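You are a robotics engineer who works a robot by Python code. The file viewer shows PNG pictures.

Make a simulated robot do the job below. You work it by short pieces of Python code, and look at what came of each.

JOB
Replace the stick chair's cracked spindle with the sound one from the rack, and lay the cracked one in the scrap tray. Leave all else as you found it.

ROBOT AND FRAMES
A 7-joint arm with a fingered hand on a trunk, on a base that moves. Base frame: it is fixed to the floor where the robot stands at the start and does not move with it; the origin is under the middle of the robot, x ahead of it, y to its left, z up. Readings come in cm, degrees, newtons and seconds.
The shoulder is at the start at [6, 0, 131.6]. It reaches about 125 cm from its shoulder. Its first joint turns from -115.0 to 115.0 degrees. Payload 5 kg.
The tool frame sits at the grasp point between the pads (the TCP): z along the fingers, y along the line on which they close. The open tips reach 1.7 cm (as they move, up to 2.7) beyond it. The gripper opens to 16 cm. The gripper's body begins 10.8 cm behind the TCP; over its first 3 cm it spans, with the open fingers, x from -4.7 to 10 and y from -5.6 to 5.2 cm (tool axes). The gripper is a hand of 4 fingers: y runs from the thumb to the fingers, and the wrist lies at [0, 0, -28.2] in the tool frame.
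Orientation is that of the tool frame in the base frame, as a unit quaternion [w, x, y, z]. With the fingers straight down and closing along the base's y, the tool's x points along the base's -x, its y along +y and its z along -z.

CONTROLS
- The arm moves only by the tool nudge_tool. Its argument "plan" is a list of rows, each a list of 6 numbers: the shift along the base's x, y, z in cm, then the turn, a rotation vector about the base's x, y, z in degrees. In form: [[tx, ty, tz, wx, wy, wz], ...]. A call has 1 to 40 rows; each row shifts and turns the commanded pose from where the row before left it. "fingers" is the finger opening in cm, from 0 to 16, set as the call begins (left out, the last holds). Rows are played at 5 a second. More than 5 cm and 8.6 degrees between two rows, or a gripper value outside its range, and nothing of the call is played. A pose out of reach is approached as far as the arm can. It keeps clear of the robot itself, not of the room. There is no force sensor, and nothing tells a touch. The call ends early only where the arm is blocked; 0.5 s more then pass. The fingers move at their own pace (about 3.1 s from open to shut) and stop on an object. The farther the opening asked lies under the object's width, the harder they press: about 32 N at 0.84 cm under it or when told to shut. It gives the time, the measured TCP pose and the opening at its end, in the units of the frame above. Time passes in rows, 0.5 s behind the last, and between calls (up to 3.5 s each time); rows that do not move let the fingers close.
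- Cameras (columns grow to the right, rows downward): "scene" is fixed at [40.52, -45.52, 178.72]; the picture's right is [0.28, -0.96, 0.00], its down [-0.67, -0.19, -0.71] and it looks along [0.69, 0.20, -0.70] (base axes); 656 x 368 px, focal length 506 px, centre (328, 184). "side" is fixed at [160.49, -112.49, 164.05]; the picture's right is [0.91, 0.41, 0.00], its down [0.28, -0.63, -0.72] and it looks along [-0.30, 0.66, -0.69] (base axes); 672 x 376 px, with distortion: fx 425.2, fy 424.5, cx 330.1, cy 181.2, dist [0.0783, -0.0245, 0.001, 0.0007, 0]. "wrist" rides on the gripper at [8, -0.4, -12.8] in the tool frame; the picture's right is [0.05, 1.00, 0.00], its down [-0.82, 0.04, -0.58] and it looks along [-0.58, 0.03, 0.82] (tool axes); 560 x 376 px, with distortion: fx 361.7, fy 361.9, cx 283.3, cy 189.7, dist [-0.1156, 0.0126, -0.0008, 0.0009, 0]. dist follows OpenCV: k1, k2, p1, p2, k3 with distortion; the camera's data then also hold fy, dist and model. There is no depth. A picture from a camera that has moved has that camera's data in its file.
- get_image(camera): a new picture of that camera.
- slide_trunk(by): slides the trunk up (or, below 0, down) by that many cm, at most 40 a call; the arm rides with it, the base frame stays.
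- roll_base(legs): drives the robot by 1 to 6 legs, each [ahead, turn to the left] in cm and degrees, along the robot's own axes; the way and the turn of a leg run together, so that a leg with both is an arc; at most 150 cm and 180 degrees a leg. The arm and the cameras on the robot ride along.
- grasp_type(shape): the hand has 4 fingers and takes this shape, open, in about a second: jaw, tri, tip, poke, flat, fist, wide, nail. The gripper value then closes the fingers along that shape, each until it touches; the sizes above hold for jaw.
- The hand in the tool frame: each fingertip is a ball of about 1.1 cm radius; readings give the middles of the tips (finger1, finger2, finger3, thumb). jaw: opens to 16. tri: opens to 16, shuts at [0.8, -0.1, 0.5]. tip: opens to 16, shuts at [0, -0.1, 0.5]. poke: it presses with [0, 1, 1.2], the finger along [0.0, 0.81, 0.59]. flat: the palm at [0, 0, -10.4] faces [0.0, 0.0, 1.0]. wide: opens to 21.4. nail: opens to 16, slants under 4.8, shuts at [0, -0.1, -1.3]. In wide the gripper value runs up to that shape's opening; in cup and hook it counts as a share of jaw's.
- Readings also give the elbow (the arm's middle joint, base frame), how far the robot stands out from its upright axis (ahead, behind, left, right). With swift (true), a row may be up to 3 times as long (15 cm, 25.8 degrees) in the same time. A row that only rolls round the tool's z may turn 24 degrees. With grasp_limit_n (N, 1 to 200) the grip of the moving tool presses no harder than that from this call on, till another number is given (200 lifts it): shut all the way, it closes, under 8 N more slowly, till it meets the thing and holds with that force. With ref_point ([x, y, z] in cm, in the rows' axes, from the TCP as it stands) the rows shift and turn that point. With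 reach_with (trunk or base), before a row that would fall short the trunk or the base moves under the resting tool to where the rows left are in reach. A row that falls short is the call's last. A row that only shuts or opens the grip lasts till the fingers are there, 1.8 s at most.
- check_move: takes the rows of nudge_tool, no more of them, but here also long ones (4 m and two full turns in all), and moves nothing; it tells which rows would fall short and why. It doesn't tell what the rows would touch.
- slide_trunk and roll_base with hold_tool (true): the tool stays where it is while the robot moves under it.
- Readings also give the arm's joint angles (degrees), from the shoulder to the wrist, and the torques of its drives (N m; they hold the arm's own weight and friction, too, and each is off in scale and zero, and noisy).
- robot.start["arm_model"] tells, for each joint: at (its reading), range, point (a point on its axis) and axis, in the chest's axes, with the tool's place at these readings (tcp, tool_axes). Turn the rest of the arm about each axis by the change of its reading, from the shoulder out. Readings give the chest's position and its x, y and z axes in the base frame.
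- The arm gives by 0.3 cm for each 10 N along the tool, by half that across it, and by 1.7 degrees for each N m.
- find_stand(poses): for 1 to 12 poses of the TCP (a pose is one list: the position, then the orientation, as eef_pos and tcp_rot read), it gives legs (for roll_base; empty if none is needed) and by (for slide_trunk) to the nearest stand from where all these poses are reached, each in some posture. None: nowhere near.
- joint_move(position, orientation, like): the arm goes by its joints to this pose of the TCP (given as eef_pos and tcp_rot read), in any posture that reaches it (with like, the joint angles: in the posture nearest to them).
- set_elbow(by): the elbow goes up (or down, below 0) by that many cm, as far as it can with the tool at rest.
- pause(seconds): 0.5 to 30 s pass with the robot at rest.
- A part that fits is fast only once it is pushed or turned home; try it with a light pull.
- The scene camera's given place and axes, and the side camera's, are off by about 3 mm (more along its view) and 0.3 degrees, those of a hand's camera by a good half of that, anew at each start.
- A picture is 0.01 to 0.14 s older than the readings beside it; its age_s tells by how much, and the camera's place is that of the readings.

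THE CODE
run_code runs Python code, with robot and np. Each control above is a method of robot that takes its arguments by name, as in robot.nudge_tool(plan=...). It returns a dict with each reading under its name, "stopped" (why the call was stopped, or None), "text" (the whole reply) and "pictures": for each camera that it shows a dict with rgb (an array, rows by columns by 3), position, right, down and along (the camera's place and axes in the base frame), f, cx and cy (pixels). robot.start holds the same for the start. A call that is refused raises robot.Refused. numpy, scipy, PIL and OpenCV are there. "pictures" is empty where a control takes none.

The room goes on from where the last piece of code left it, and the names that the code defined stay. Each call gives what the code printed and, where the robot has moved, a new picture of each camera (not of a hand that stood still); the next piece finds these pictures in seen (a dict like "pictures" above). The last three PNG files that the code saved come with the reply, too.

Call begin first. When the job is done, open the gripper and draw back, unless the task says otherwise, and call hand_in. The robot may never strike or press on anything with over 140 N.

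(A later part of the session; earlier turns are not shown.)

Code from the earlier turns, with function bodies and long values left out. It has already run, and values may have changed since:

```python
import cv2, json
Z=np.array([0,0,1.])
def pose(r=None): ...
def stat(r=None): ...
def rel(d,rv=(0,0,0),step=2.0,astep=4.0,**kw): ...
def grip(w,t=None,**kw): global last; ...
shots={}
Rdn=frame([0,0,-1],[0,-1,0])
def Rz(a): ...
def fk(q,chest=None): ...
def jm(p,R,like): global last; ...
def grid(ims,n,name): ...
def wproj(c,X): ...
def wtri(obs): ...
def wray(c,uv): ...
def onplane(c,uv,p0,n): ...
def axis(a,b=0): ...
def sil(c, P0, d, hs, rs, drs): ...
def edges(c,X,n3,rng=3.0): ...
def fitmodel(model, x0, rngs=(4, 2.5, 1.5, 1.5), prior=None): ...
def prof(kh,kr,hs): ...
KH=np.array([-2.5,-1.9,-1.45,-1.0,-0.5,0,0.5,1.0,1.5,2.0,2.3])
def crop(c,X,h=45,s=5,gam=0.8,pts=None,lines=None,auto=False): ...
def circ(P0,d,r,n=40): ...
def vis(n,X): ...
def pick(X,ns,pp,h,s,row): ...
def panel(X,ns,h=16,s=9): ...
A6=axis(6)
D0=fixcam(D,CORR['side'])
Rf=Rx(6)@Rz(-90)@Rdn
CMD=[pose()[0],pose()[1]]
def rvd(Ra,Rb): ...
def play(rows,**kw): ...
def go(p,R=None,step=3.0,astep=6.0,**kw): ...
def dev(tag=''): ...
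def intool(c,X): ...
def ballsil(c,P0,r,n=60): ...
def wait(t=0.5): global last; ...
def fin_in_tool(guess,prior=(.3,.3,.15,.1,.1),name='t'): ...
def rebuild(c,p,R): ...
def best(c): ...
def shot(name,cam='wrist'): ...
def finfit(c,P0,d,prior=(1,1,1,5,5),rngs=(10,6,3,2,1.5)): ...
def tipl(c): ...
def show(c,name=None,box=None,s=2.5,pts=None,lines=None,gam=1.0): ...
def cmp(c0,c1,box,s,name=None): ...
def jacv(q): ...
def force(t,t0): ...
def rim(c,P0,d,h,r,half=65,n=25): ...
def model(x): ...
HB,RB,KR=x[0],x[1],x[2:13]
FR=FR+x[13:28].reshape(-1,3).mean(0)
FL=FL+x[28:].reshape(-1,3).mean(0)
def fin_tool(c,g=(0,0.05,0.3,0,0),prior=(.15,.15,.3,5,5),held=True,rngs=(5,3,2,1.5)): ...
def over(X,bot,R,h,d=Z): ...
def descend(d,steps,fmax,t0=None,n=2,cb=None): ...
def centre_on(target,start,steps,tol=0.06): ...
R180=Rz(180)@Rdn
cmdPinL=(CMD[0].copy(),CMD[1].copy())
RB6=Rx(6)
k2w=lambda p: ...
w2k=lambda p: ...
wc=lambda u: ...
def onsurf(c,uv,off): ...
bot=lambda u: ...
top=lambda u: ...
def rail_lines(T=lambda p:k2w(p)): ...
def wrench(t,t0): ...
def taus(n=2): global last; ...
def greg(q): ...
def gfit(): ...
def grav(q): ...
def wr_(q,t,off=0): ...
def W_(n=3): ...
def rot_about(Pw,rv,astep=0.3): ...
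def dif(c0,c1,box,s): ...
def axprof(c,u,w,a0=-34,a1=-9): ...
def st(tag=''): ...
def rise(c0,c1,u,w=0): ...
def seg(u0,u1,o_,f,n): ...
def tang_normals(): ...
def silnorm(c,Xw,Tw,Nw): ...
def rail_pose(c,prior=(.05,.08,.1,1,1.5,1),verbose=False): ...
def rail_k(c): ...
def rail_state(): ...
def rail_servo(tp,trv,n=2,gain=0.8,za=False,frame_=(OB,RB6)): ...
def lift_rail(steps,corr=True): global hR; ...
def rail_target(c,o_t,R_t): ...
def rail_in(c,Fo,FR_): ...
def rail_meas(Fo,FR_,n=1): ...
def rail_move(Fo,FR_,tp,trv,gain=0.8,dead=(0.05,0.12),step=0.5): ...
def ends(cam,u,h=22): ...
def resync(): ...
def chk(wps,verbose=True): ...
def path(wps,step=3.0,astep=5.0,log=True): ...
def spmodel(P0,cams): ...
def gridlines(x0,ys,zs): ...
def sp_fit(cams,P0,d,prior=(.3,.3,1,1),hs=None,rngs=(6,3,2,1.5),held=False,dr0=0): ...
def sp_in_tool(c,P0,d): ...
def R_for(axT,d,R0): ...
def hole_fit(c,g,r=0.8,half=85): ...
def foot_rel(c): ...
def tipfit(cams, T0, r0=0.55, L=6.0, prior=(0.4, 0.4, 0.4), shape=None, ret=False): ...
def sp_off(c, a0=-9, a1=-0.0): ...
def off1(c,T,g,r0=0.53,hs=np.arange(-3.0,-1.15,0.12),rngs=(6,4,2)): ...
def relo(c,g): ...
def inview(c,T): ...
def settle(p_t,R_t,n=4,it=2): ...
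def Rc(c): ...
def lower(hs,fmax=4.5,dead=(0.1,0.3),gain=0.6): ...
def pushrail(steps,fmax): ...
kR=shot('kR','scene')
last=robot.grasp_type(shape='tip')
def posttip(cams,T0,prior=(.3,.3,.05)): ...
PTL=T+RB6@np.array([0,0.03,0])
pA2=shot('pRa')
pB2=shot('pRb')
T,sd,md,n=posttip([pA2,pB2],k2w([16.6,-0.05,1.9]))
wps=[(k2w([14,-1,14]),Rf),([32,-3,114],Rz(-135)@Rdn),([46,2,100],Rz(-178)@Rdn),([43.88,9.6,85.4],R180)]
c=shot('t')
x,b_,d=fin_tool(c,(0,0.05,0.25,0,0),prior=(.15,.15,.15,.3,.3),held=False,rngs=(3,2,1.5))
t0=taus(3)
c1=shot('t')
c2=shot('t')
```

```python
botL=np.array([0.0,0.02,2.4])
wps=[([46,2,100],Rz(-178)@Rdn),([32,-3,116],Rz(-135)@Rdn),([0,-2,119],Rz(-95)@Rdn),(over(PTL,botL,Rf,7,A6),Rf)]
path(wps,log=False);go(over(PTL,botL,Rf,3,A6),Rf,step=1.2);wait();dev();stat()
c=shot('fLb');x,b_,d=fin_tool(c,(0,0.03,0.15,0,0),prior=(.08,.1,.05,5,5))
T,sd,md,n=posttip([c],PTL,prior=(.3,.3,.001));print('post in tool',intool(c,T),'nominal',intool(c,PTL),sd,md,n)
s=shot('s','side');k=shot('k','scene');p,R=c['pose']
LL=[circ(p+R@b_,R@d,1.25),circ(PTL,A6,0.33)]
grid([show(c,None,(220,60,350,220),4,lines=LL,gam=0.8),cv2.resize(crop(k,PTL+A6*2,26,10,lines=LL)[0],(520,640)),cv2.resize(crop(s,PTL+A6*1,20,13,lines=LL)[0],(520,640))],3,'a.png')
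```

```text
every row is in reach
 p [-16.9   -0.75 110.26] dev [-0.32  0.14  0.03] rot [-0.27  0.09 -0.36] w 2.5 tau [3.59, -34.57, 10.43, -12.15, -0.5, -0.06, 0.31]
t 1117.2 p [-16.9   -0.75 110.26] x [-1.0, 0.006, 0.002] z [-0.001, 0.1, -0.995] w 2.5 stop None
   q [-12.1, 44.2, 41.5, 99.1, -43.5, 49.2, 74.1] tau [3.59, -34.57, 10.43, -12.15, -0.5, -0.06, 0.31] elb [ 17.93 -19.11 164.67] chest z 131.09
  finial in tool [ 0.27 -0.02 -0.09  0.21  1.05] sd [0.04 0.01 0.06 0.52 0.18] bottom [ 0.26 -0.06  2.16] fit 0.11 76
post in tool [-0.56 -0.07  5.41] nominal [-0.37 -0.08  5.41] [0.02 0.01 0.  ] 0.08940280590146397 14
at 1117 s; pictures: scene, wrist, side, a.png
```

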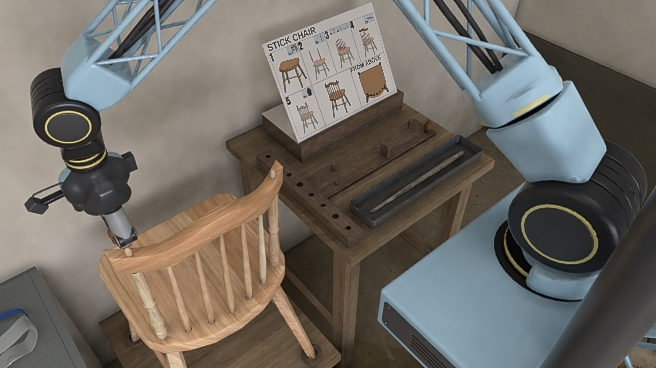

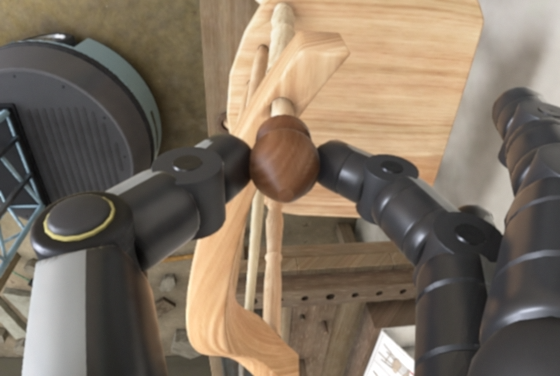

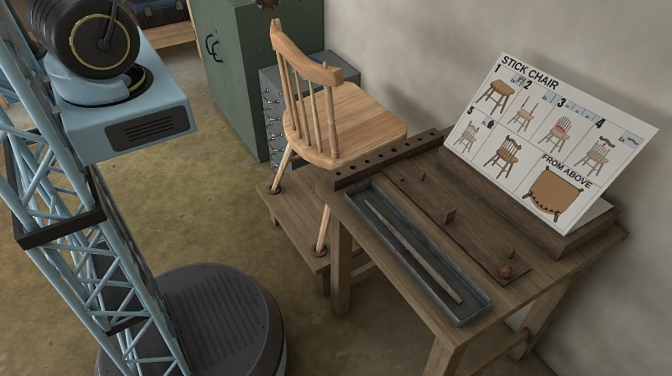

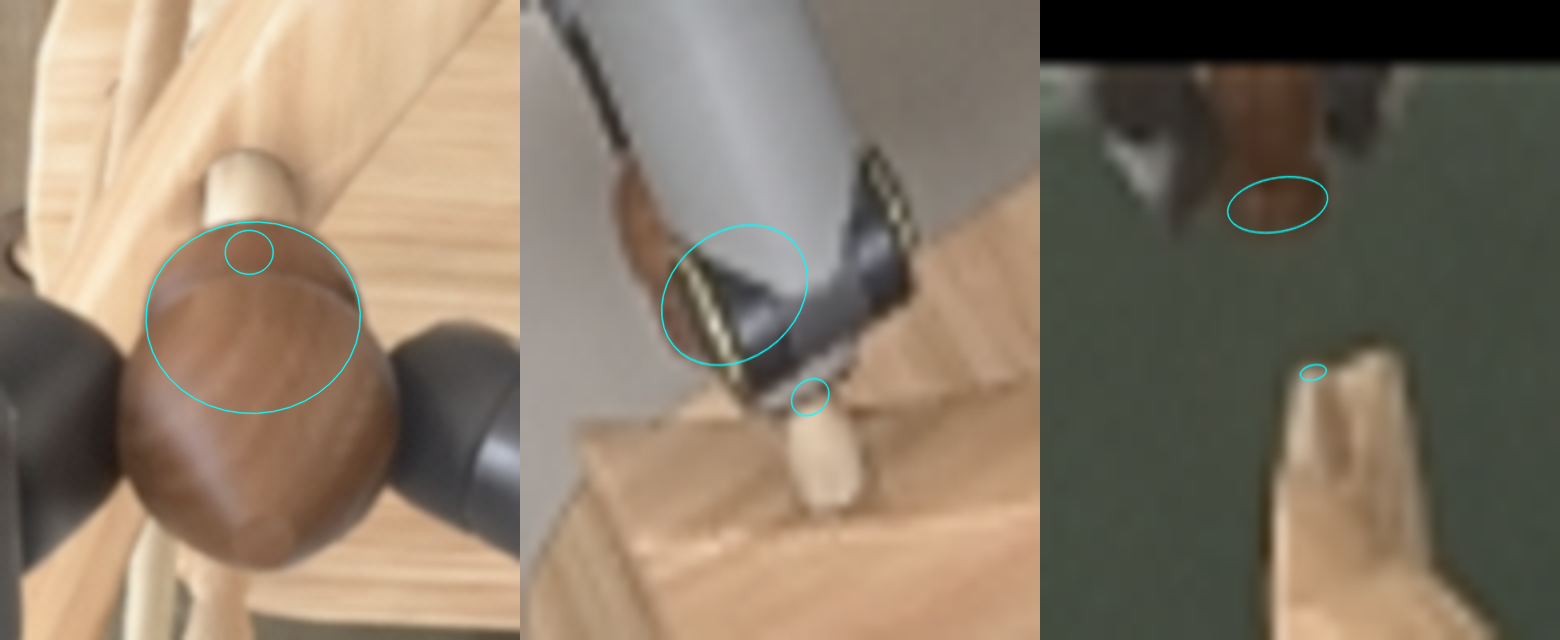

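```python
botL=np.array([0.17,-0.04,2.28])
def fin_err(bot_,PT,n=3):
    e=[]
    for i in range(n):
        rel([0,0,0.002*(-1)**i],step=1);p,R=pose();e.append((p+R@bot_-PT)@RB6)
    return np.mean(e,0)
e=fin_err(botL,PTL);print(e);rel(RB6@(np.array([0,0,0.5])-e),[0.25,-0.1,0.3],step=0.4)
e=fin_err(botL,PTL);print(e);rel(RB6@(np.array([0,0,0.3])-e),step=0.15);print(fin_err(botL,PTL))
Wz=W_(4)
def fin_down(bot_,PT,steps,fmax,fit=True):
    for s_ in steps:
        rel(-A6*s_,step=0.1);Wd=W_(2)-Wz;F_=Wd[:3]@RB6;p,R=pose();e=(p+R@bot_-PT)@RB6;print(s_,'F',F_,'rel tip',e,'w',last['width'])
        if fit: c=shot('t');fin_tool(c,(*(bot_-[0,0,2.25]),0,0),prior=(.08,.1,.08,5,5))
        if -F_[2]>fmax: return False
    return True
ok=fin_down(botL,PTL,[0.3,0.25,0.25,0.25,0.25],3.0)
c=shots['t'];s=shot('s','side');k=shot('k','scene')
grid([show(c,None,(220,60,350,220),4,gam=0.8),cv2.resize(crop(k,PTL+A6*1,26,10)[0],(520,640)),cv2.resize(crop(s,PTL+A6*1,20,13)[0],(520,640))],3,'a.png')
```

```text
[-0.5   0.07  3.15]
[0.09 0.13 0.4 ]
[-0.07 -0.07  0.44]
0.3 F [-0.1  -0.21 -0.11] rel tip [ 0.07 -0.15  0.07] w 2.5
  finial in tool [ 0.21 -0.01  0.   -0.41  1.65] sd [0.04 0.01 0.06 0.58 0.25] bottom [ 0.23 -0.07  2.25] fit 0.17 70
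0.25 F [ 0.52 -0.35  0.6 ] rel tip [-0.17 -0.29 -0.22] w 2.55
  finial in tool [ 0.24 -0.05 -0.05 -0.28  0.77] sd [0.04 0.01 0.06 0.57 0.2 ] bottom [ 0.25 -0.08  2.2 ] fit 0.15 64
0.25 F [ 0.39 -0.05  0.66] rel tip [ 0.1  -0.16 -0.43] w 2.55
  finial in tool [ 0.23 -0.04 -0.03 -0.75  0.87] sd [0.04 0.01 0.06 0.59 0.21] bottom [ 0.26 -0.08  2.22] fit 0.15 72
0.25 F [ 0.13 -0.21  0.56] rel tip [-0.14 -0.03 -0.52] w 2.55
  finial in tool [ 0.23 -0.04 -0.04 -0.46  0.84] sd [0.04 0.01 0.06 0.53 0.21] bottom [ 0.25 -0.08  2.21] fit 0.13 73
0.25 F [ 0.15 -0.79  0.01] rel tip [ 0.03 -0.15 -0.84] w 2.55
  finial in tool [ 0.3  -0.04 -0.13  0.69  0.76] sd [0.04 0.   0.05 0.45 0.2 ] bottom [ 0.27 -0.07  2.12] fit 0.08 73
at 1135 s; pictures: scene, wrist, side, a.png
```

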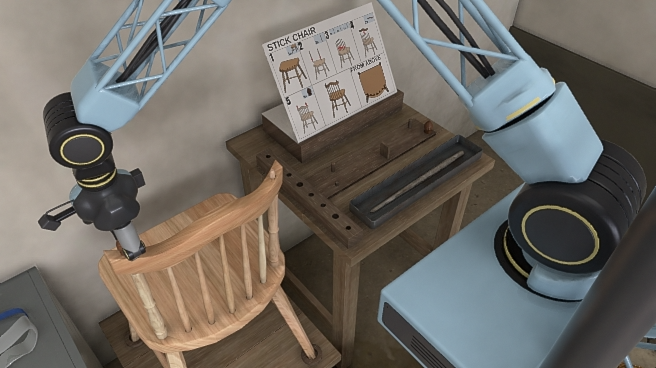

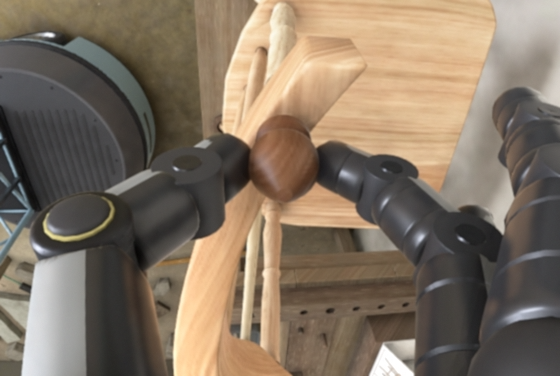

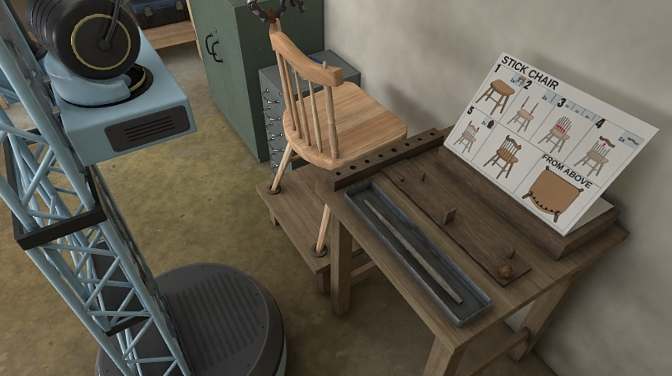

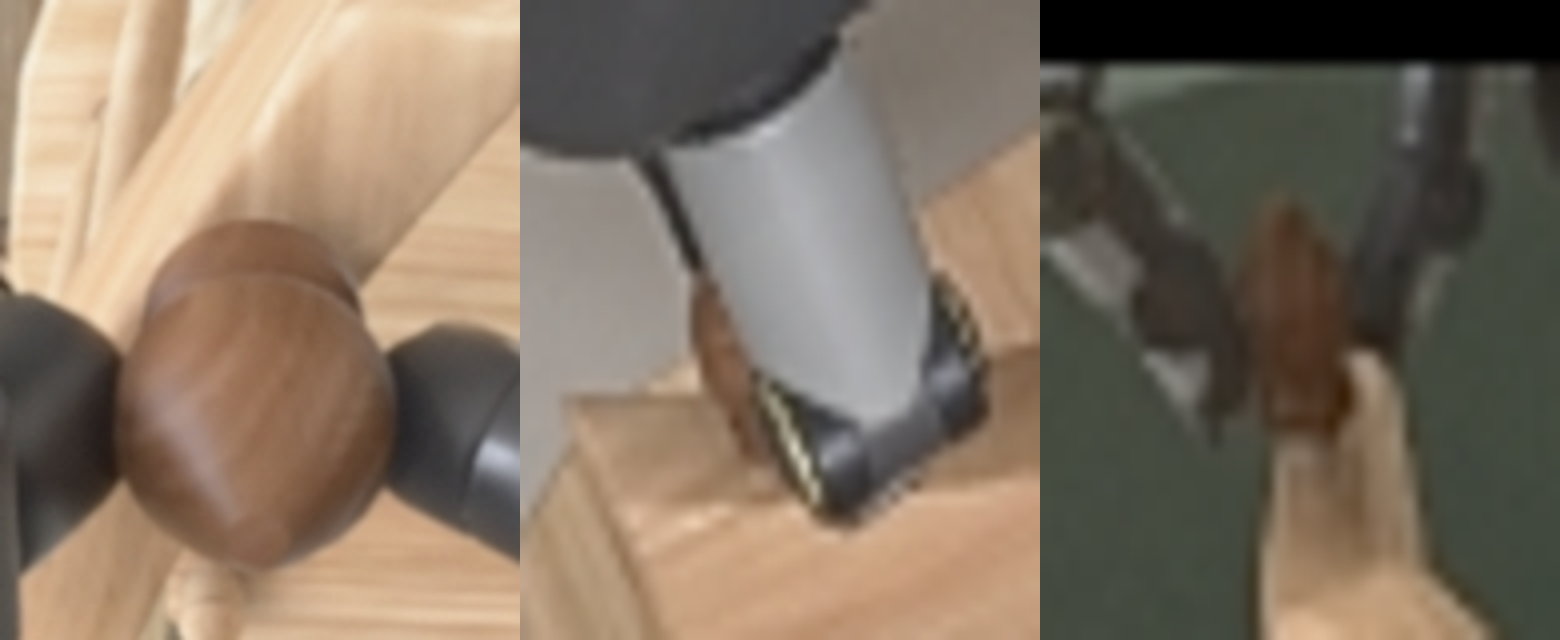

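```python
botL=np.array([0.25,-0.07,2.2])
rel(RB6@np.array([0.1,0.1,0]),step=0.07)
ok=fin_down(botL,PTL,[0.25,0.25,0.2,0.15,0.15,0.12,0.12,0.12,0.12,0.12,0.12,0.12],12.0)
c=shots['t'];s=shot('s','side');k=shot('k','scene')
grid([show(c,None,(220,60,350,220),4,gam=0.8),cv2.resize(crop(D0,PTL+A6*0,20,13)[0],(520,640)),cv2.resize(crop(s,PTL+A6*0,20,13)[0],(520,640))],3,'a.png')
```

```text
0.25 F [ 0.45 -0.18  0.49] rel tip [-0.04  0.03 -1.17] w 2.55
  finial in tool [ 0.34 -0.05 -0.18  0.8   0.62] sd [0.03 0.   0.05 0.39 0.2 ] bottom [ 0.31 -0.08  2.07] fit 0.13 74
0.25 F [ 0.19  0.07 -0.19] rel tip [ 0.05 -0.01 -1.27] w 2.55
  finial in tool [ 0.34 -0.05 -0.18  0.85  0.7 ] sd [0.04 0.   0.05 0.47 0.2 ] bottom [ 0.3  -0.08  2.07] fit 0.12 74
0.2 F [ 0.17 -0.23  0.  ] rel tip [-0.06 -0.15 -1.47] w 2.55
  finial in tool [ 0.3  -0.06 -0.14  0.22  0.36] sd [0.04 0.01 0.06 0.54 0.21] bottom [ 0.29 -0.07  2.12] fit 0.12 74
0.15 F [ 0.42 -0.51  0.02] rel tip [-0.15 -0.08 -1.58] w 2.55
  finial in tool [ 0.29 -0.05 -0.12  0.15  0.39] sd [0.04 0.   0.05 0.52 0.2 ] bottom [ 0.29 -0.07  2.13] fit 0.11 74
0.15 F [-0.01  0.03  0.1 ] rel tip [-0.19  0.02 -1.83] w 2.55
  finial in tool [ 0.3  -0.05 -0.13  0.29  0.47] sd [0.04 0.   0.05 0.47 0.18] bottom [ 0.29 -0.07  2.12] fit 0.09 75
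0.12 F [-0.66 -0.   -1.51] rel tip [-0.14 -0.05 -1.79] w 2.54
  finial in tool [ 0.27 -0.06 -0.1   0.32  0.19] sd [0.03 0.   0.04 0.4  0.18] bottom [ 0.25 -0.07  2.15] fit 0.05 75
0.12 F [-0.45 -0.22 -1.99] rel tip [-0.14 -0.05 -1.83] w 2.48
  finial in tool [ 0.34 -0.03 -0.2   0.92  0.14] sd [0.03 0.   0.05 0.42 0.18] bottom [ 0.3  -0.03  2.05] fit 0.08 75
0.12 F [-0.01 -0.57 -4.63] rel tip [-0.07  0.11 -2.  ] w 2.39
  finial in tool [ 0.32 -0.01 -0.18  0.47  0.5 ] sd [0.03 0.   0.05 0.43 0.18] bottom [ 0.31 -0.03  2.07] fit 0.06 75
0.12 F [-0.31 -0.24 -5.07] rel tip [-0.09  0.1  -2.01] w 2.39
  finial in tool [ 0.36 -0.01 -0.24  0.9   0.42] sd [0.03 0.   0.05 0.44 0.19] bottom [ 0.32 -0.03  2.01] fit 0.06 75
0.12 F [-1.33  0.02 -7.21] rel tip [-0.21 -0.07 -1.97] w 2.39
  finial in tool [ 0.38 -0.03 -0.29  1.08  0.54] sd [0.03 0.   0.05 0.44 0.18] bottom [ 0.33 -0.05  1.96] fit 0.05 75
0.12 F [-0.87 -1.17 -8.12] rel tip [-0.11  0.08 -2.17] w 2.44
  finial in tool [ 0.43 -0.03 -0.38  0.96  0.67] sd [0.04 0.01 0.05 0.45 0.2 ] bottom [ 0.39 -0.06  1.87] fit 0.07 75
0.12 F [-2.22 -0.16 -9.65] rel tip [-0.11  0.14 -2.2 ] w 2.48
  finial in tool [ 0.46 -0.04 -0.42  0.79  0.7 ] sd [0.03 0.01 0.05 0.46 0.2 ] bottom [ 0.43 -0.06  1.83] fit 0.07 76
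at 1156 s; pictures: scene, wrist, side, a.png
```

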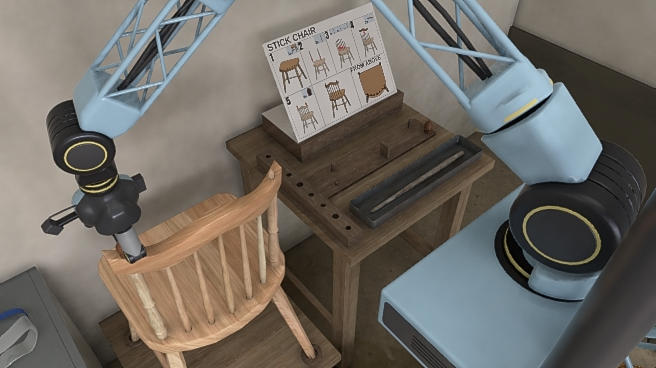

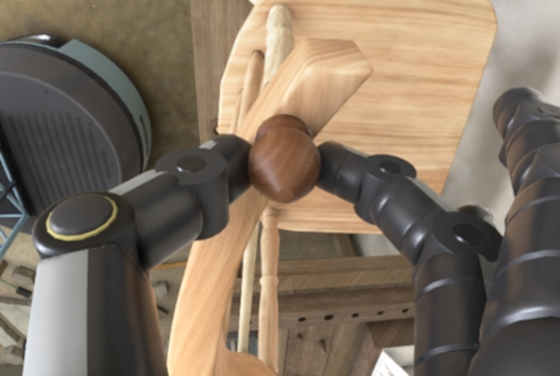

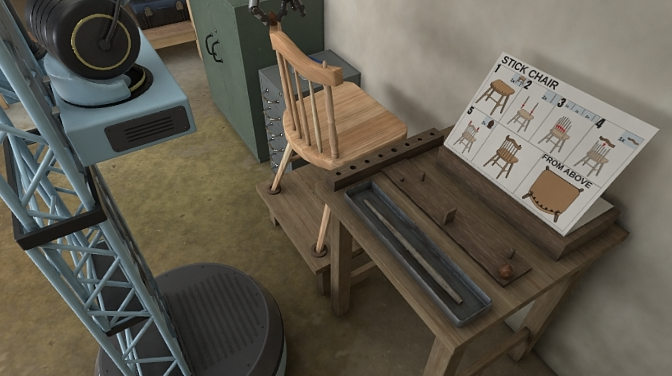

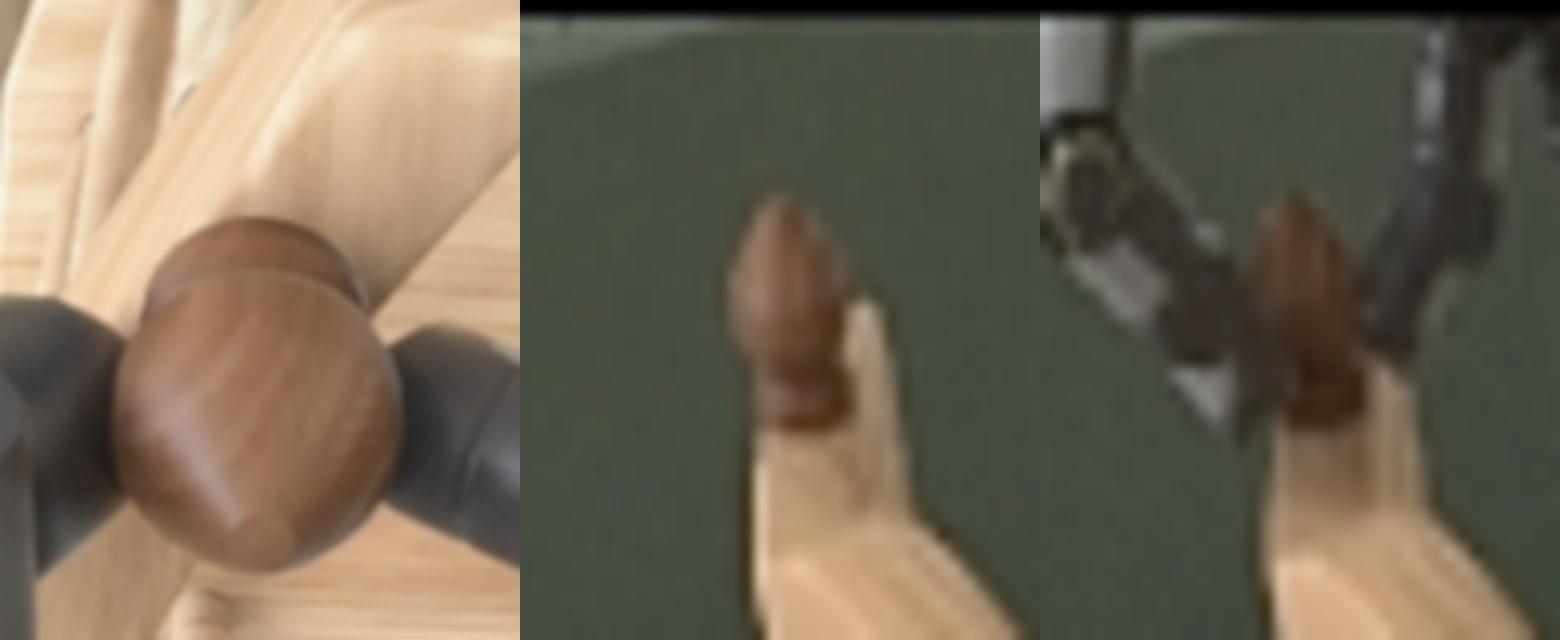

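```python
def pulltest(bot_,PT,u,steps,fstop=2.0):
    k0_=shot('k','scene');s0_=shot('s','side')
    for s_ in steps:
        rel(A6*s_,step=0.06);Wd=W_(4)-Wz;F_=Wd[:3]@RB6;p,R=pose();e=(p+R@bot_-PT)@RB6;k_=shot('k','scene')
        print(s_,'F',F_,'rel tip',e,'post rise',rise(kR,k_,u))
        if F_[2]>fstop: break
    s1_=shot('s','side')
    return s0_,s1_
s0_,s1_=pulltest(botL,PTL,-16.5,[0.25,0.15,0.1,0.08,0.08,0.08,0.08,0.08,0.08])
cmp(s0_,s1_,(255,0,300,60),12,'a.png');
```

```text
0.25 F [-1.1  -0.05 -5.01] rel tip [-0.23  0.04 -2.28] post rise (-0.05, 0.97)
0.15 F [-0.58 -0.53 -2.81] rel tip [-0.14  0.   -2.17] post rise (-0.05, 0.97)
0.1 F [-0.64 -0.42  0.14] rel tip [-0.19  0.14 -2.08] post rise (-0.05, 0.97)
0.08 F [-0.69 -0.65  2.7 ] rel tip [-0.21  0.19 -2.1 ] post rise (-0.05, 0.97)
at 1168 s; pictures: scene, wrist, side, a.png
```

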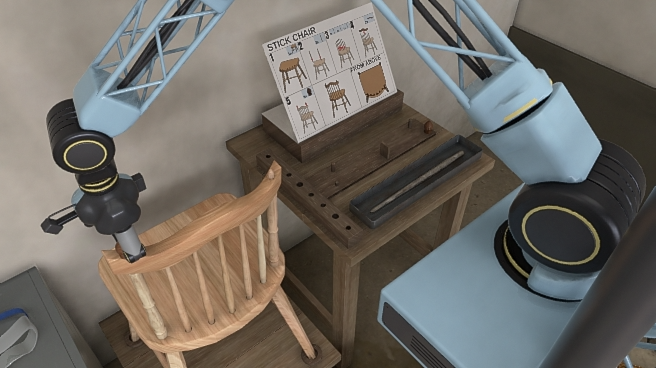

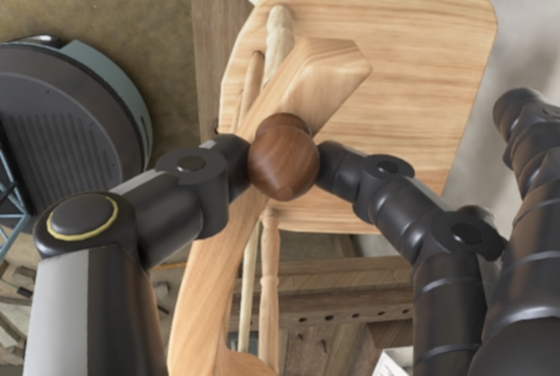

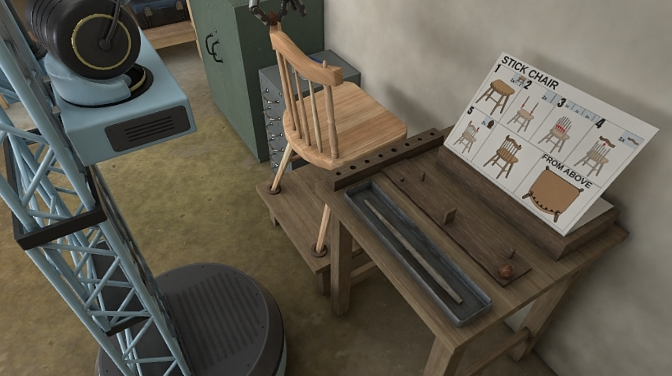

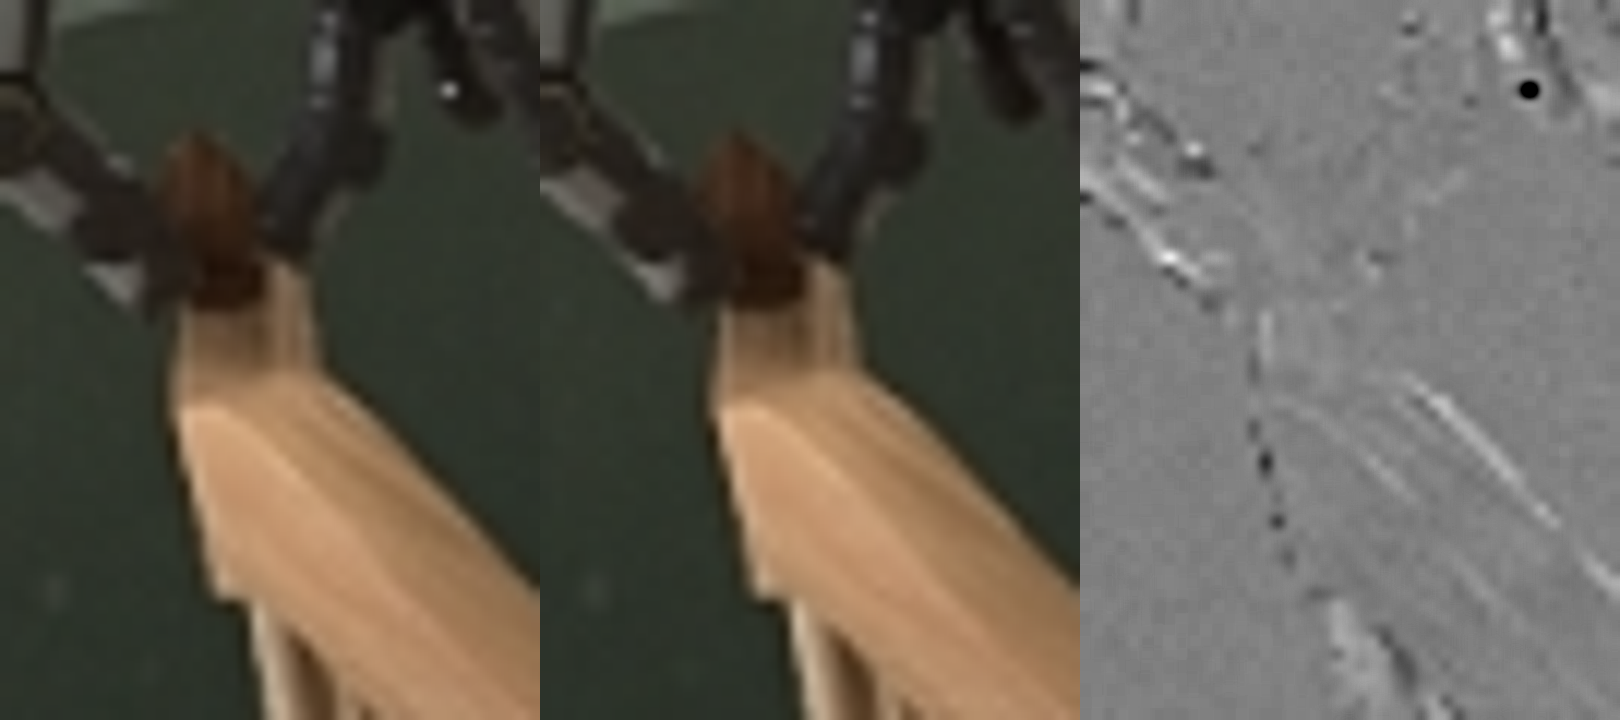

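```python
rel(-A6*0.15+RB6@np.array([0.1,0,0]),step=0.08);grip(3.4,0.5);grip(5,0.8)
rel(A6*0.6,step=0.3);wait();c=shot('fL_seated');x,b_,d=fin_tool(c,(*intool(c,FL),0,0),prior=(.2,.2,.2,1,1),held=False,rngs=(6,4,2,1.5));FLn=c['pose'][0]+c['pose'][1]@x[:3];print(w2k(FLn),w2k(FL),KH,KR)
rel(A6*4.2,step=0.8);grip(0,2.0,grasp_limit_n=200);print(last['fingertips'],last['width'])
c2=shot('t');s=shot('s','side');k=shot('k','scene')
x2,b_,d=fin_tool(c2,(*intool(c2,FLn),0,0),prior=(.2,.2,.05,.3,.3),held=False,rngs=(4,2,1.5))
grid([show(c,None,(220,60,350,220),4,gam=0.8,pts=c['sil']),show(c2,None,(220,60,350,220),4,gam=0.8,pts=c2['sil']),cv2.resize(crop(s,PTL+A6*0,20,13)[0],(520,640))],3,'a.png')
```

```text
finial in tool [ 0.29 -0.2   0.11  0.98 -0.07] sd [0.02 0.   0.02 0.23 0.17] bottom [ 0.25 -0.19  2.36] fit 0.13 115
[-16.56  -0.12   2.41] [-16.5   -0.01   2.29] [-2.5  -1.9  -1.45 -1.   -0.5   0.    0.5   1.    1.5   2.    2.3 ] [ 1.25  1.29  0.95  1.19  1.44  1.46  1.41  1.14  0.79  0.36 -0.24]
[[2.96, 9.52, 0.4], [0.06, 0.71, 0.58], [-3.02, 9.49, 0.39], [-0.01, -0.91, 0.28]] 0.0
  finial in tool [ 0.32 -0.19  4.3   0.19 -0.51] sd [0.01 0.   0.04 0.35 0.18] bottom [ 0.31 -0.17  6.55] fit 0.08 81
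at 1180 s; pictures: scene, wrist, side, a.png
```

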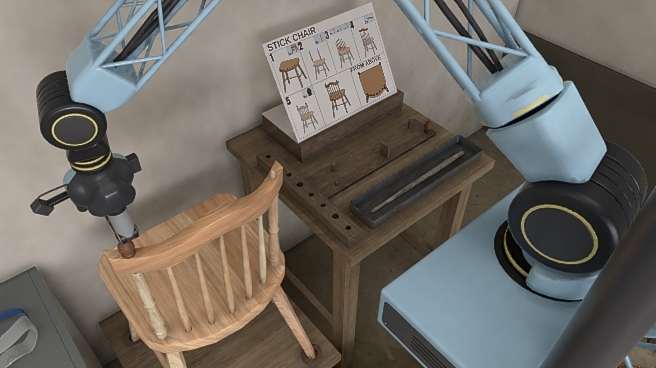

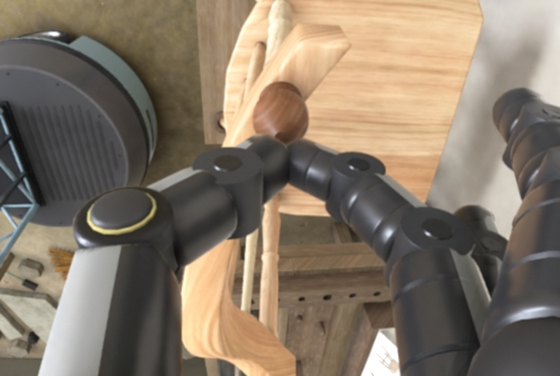

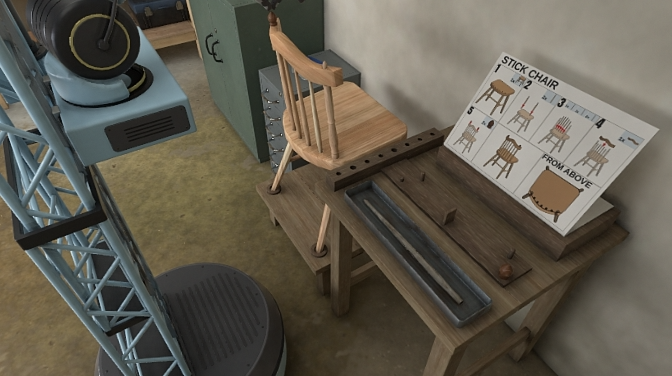

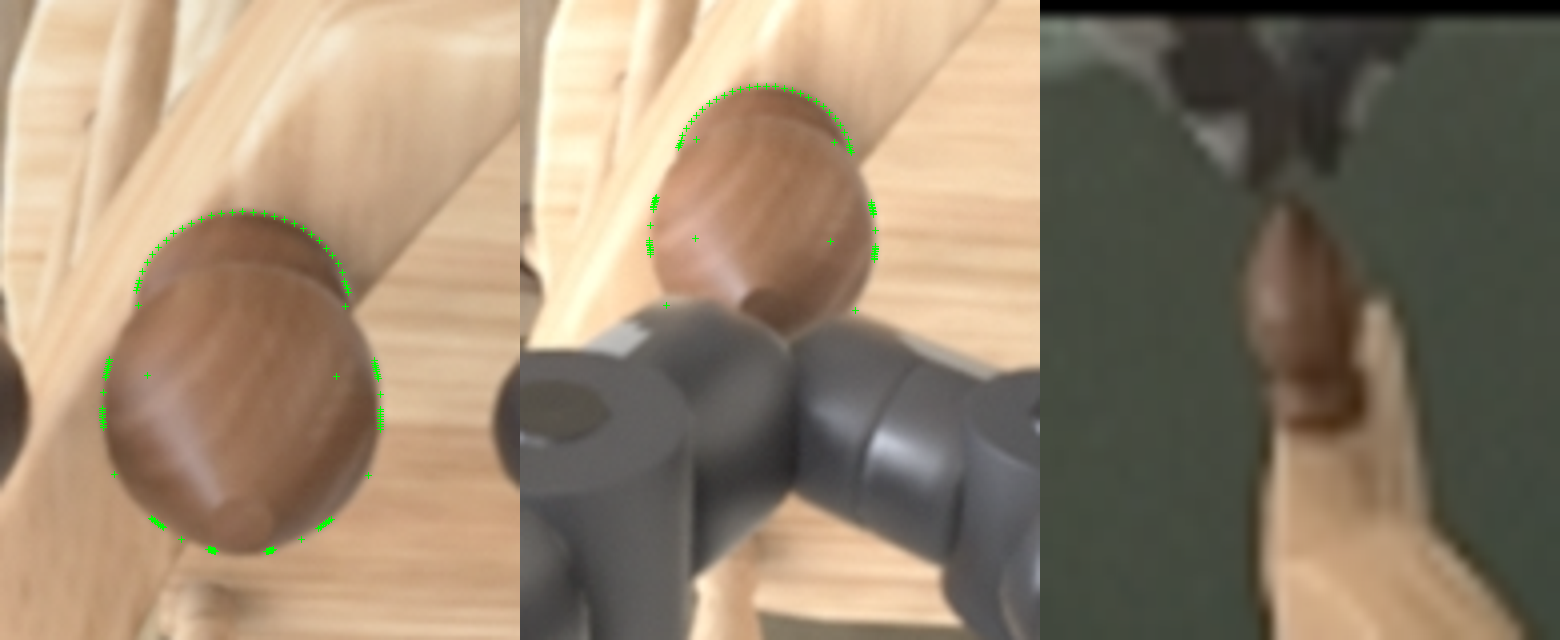

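```python
rel(CMD[1]@np.array([0.27,-0.22,0.3]),step=0.12);wait()
sb=shot('s','side');Wz=W_(4)
def presstop(steps,fmax):
    for s_ in steps:
        rel(-A6*s_,step=0.08);Wd=W_(2)-Wz;F_=Wd[:3]@RB6;print(s_,'F',F_,'tcp',w2k(pose()[0]),'w',last['width'],last['fingertips'][1],last['fingertips'][3])
        if -F_[2]>fmax: break
presstop([0.25,0.2,0.15,0.15,0.15,0.15,0.15,0.15,0.15,0.15,0.15,0.15],19)
s=shot('s','side');c=shot('t')
cmp(sb,s,(255,0,300,60),10,'a.png');show(c,'b.png',(200,60,380,220),4,gam=0.8);
```

```text
0.25 F [ 0.07 -0.32  0.12] tcp [-16.49  -0.11   6.18] w 0.0 [0.06, 0.71, 0.58] [-0.01, -0.91, 0.28]
0.2 F [ 0.11 -0.37  0.37] tcp [-16.49   0.01   6.11] w 0.0 [0.06, 0.71, 0.58] [-0.01, -0.91, 0.28]
0.15 F [ 0.01 -0.03  0.1 ] tcp [-16.54  -0.07   5.87] w 0.0 [0.06, 0.71, 0.58] [-0.01, -0.91, 0.28]
0.15 F [-0.2   0.13 -0.24] tcp [-16.57  -0.01   5.86] w 0.0 [0.06, 0.71, 0.58] [-0.01, -0.91, 0.28]
0.15 F [-0.46 -0.19 -1.98] tcp [-16.47   0.02   5.57] w 0.0 [0.06, 0.71, 0.58] [-0.05, -0.93, 0.41]
0.15 F [-0.55 -0.47 -4.78] tcp [-16.51   0.03   5.54] w 0.0 [0.06, 0.71, 0.58] [-0.05, -0.93, 0.41]
0.15 F [-0.11 -0.92 -6.89] tcp [-16.52   0.01   5.51] w 0.0 [0.05, 0.51, 0.65] [-0.05, -0.93, 0.41]
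0.15 F [-0.83 -0.31 -8.8 ] tcp [-16.56   0.01   5.49] w 0.0 [0.05, 0.51, 0.65] [0.03, -0.91, 0.48]
0.15 F [ -1.35   0.36 -11.36] tcp [-16.62   0.09   5.59] w 0.0 [0.05, 0.51, 0.65] [-0.02, -0.92, 0.31]
0.15 F [ -0.8    0.16 -13.35] tcp [-16.64   0.03   5.58] w 0.0 [0.04, 0.71, 0.61] [-0.02, -0.92, 0.31]
0.15 F [ -1.02   0.02 -17.05] tcp [-16.69   0.01   5.54] w 0.0 [0.04, 0.71, 0.61] [0.02, -0.82, 0.22]
0.15 F [ -1.72   0.57 -19.7 ] tcp [-16.73   0.02   5.51] w 0.0 [0.04, 0.71, 0.61] [0.02, -0.82, 0.22]
at 1205 s; pictures: scene, wrist, side, a.png, b.png
```

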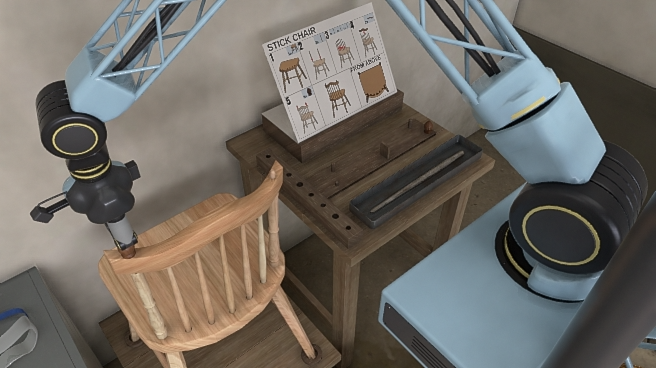

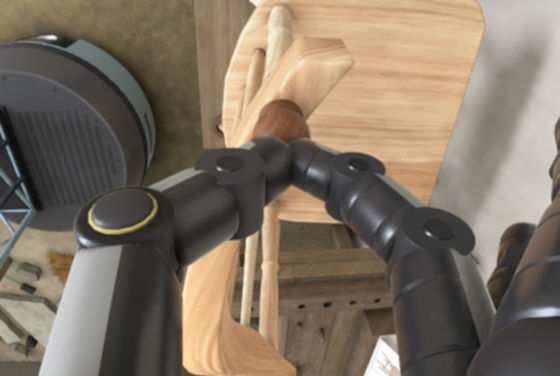

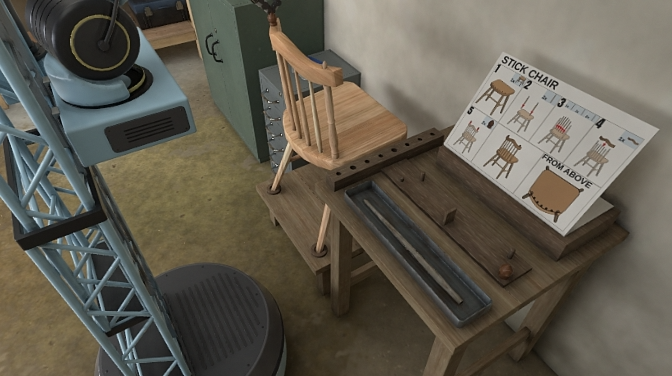

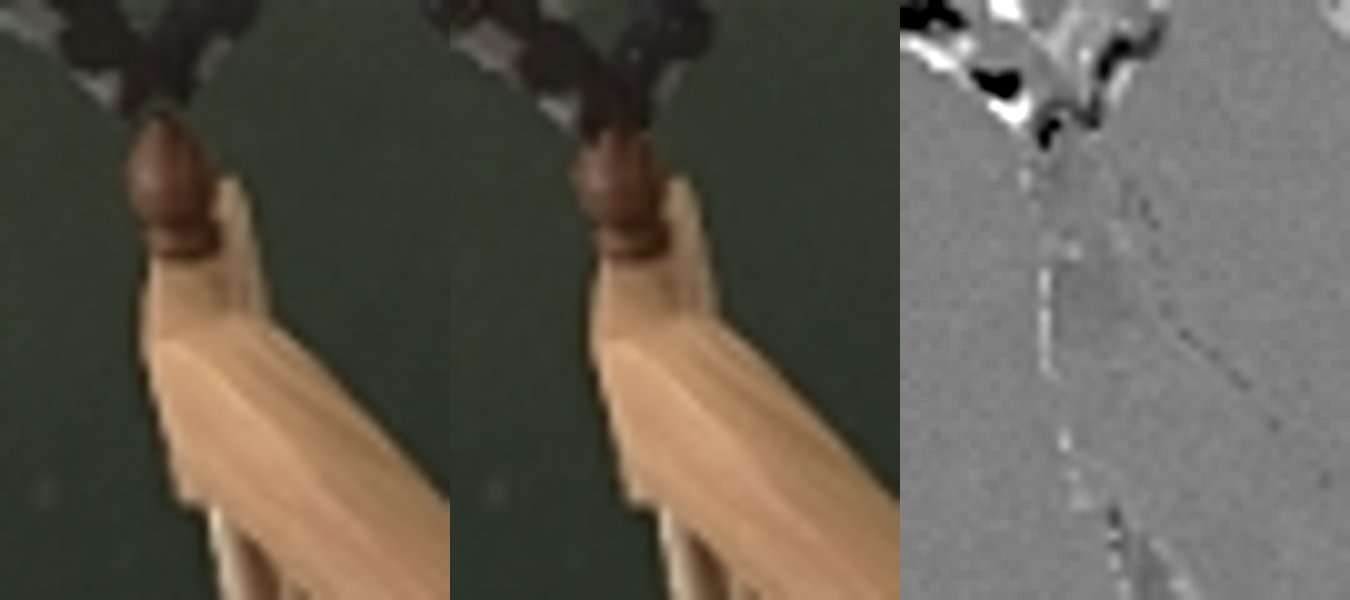

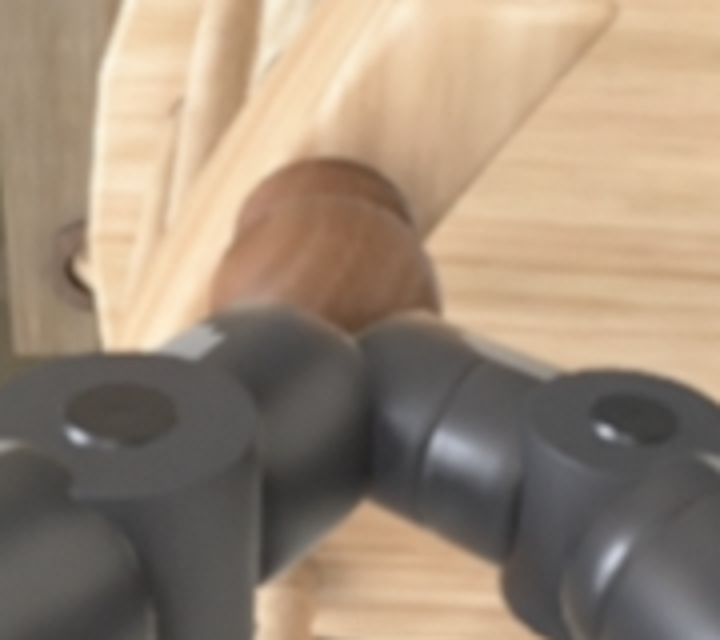

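```python
rel(A6*1.3,step=0.2);rel(A6*1.0,step=0.5);grip(5,1.3,grasp_limit_n=25)
wait();c=shot('t');g=intool(c,FLn);rel(CMD[1]@(g-[0,0.06,2.0]),step=0.6)
x,c=centre_on([0,0.06],[0,0.06,2.0],[0.3,0.3]);dev()
assert abs(x[0])<0.2 and abs(x[1]-0.06)<0.12 and abs(x[2]-0.3)<0.25
Wz=W_(5);grip(0,1.6,grasp_limit_n=25);print('closed',(W_(3)-Wz)[:3]@RB6)
s0_,s1_=pulltest(np.array([0,0.05,2.5]),PTL,-16.5,[0.08]*5,fstop=3.2)
cmp(s0_,s1_,(255,0,300,60),10,'a.png');
```

```text
finial in tool [-0.16  0.03  2.05  0.92 -0.01] sd [0.02 0.   0.03 0.35 0.19] bottom [-0.2   0.03  4.3 ] fit 0.15 99
  finial in tool [ 0.11  0.04  0.22  0.94 -0.17] sd [0.01 0.   0.02 0.22 0.15] bottom [0.07 0.05 2.47] fit 0.11 117
  finial in tool [-0.01  0.1   0.3   0.92 -0.15] sd [0.02 0.   0.02 0.23 0.15] bottom [-0.04  0.11  2.55] fit 0.1 118
 p [-16.63  -0.59 105.7 ] dev [-0.5   0.26  0.2 ] rot [-0.12  0.05 -0.2 ] w 5.02 tau [3.35, -35.42, 10.18, -11.74, -0.52, -0.1, 0.3]
closed [ 0.59 -0.63  1.84]
0.08 F [ 0.57 -0.53  4.23] rel tip [-0.09 -0.01 -1.75] post rise (-0.05, 0.97)
at 1226 s; pictures: scene, wrist, side, a.png
```

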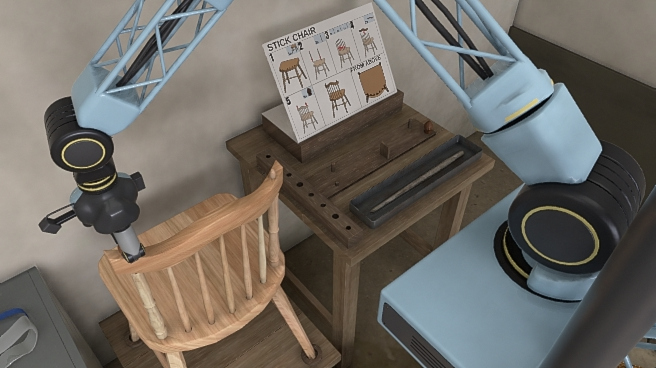

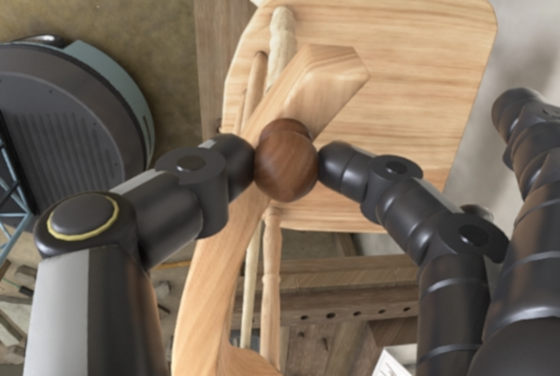

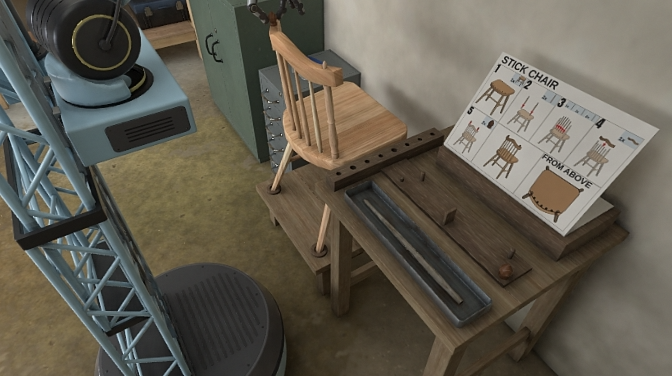

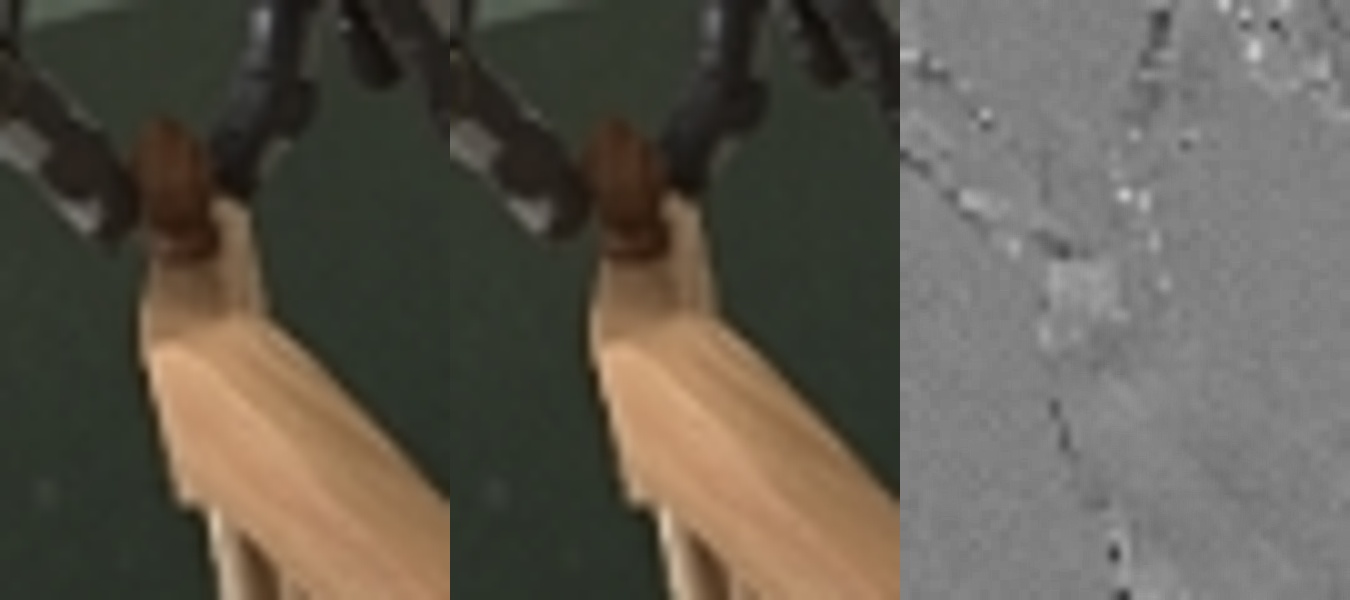

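```python
for s_ in (0.25,0.2,0.15):
    rel(-A6*s_,step=0.1);print((W_(2)-Wz)[:3]@RB6)
rel(A6*0.2,step=0.1);print((W_(2)-Wz)[:3]@RB6)
grip(3.5,0.5);grip(5,0.8);rel(A6*5,step=1.0);rel(A6*8,step=2.0)
wps=[([0,-3,120],Rf),([30,-3,118],Rz(-70)@Rdn),([62,2,104],Rz(-15)@Rdn),([82.71,9.67,88],Rdn),([82.71,9.67,81.5],Rdn)]
path(wps,log=False);wait();stat();dev()
c=shot('t');FPR=np.array([82.71,9.67,77.5])
grid([show(k,None,(220,60,360,220),5,gam=0.7,lines=[circ(FPR,Z,1.46),circ(FPR+[0,0,2],Z,0.35)]) for k in (shots['finR_pin2'],c)],2,'a.png')
print(shots['finR_pin']['pose'][0],shots['finR_pin2']['pose'][0],shots['finR_pin']['cmd'][0])
```

```text
[-0.06  0.14 -2.15]
[-0.09 -0.5  -4.56]
[-0.5   0.45 -8.94]
[ 0.03  0.31 -4.96]
every row is in reach
t 1251.5 p [82.17  9.71 81.63] x [-0.008, -1.0, 0.004] z [-0.002, -0.004, -1.0] w 5.16 stop None
   q [61.8, 85.5, 49.3, 60.6, -62.9, 58.4, -100.5] tau [3.87, -46.02, 14.18, -7.79, -0.3, 0.09, 0.26] elb [ 70.75 -28.82 132.71] chest z 131.39
 p [82.17  9.71 81.63] dev [-0.54  0.04  0.13] rot [-0.2   0.11 -0.46] w 5.16 tau [3.87, -46.02, 14.18, -7.79, -0.3, 0.09, 0.26]
[82.73  9.69 77.39] [82.84  9.83 81.33] [82.96  9.66 77.3 ]
at 1252 s; pictures: scene, wrist, side, a.png
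```

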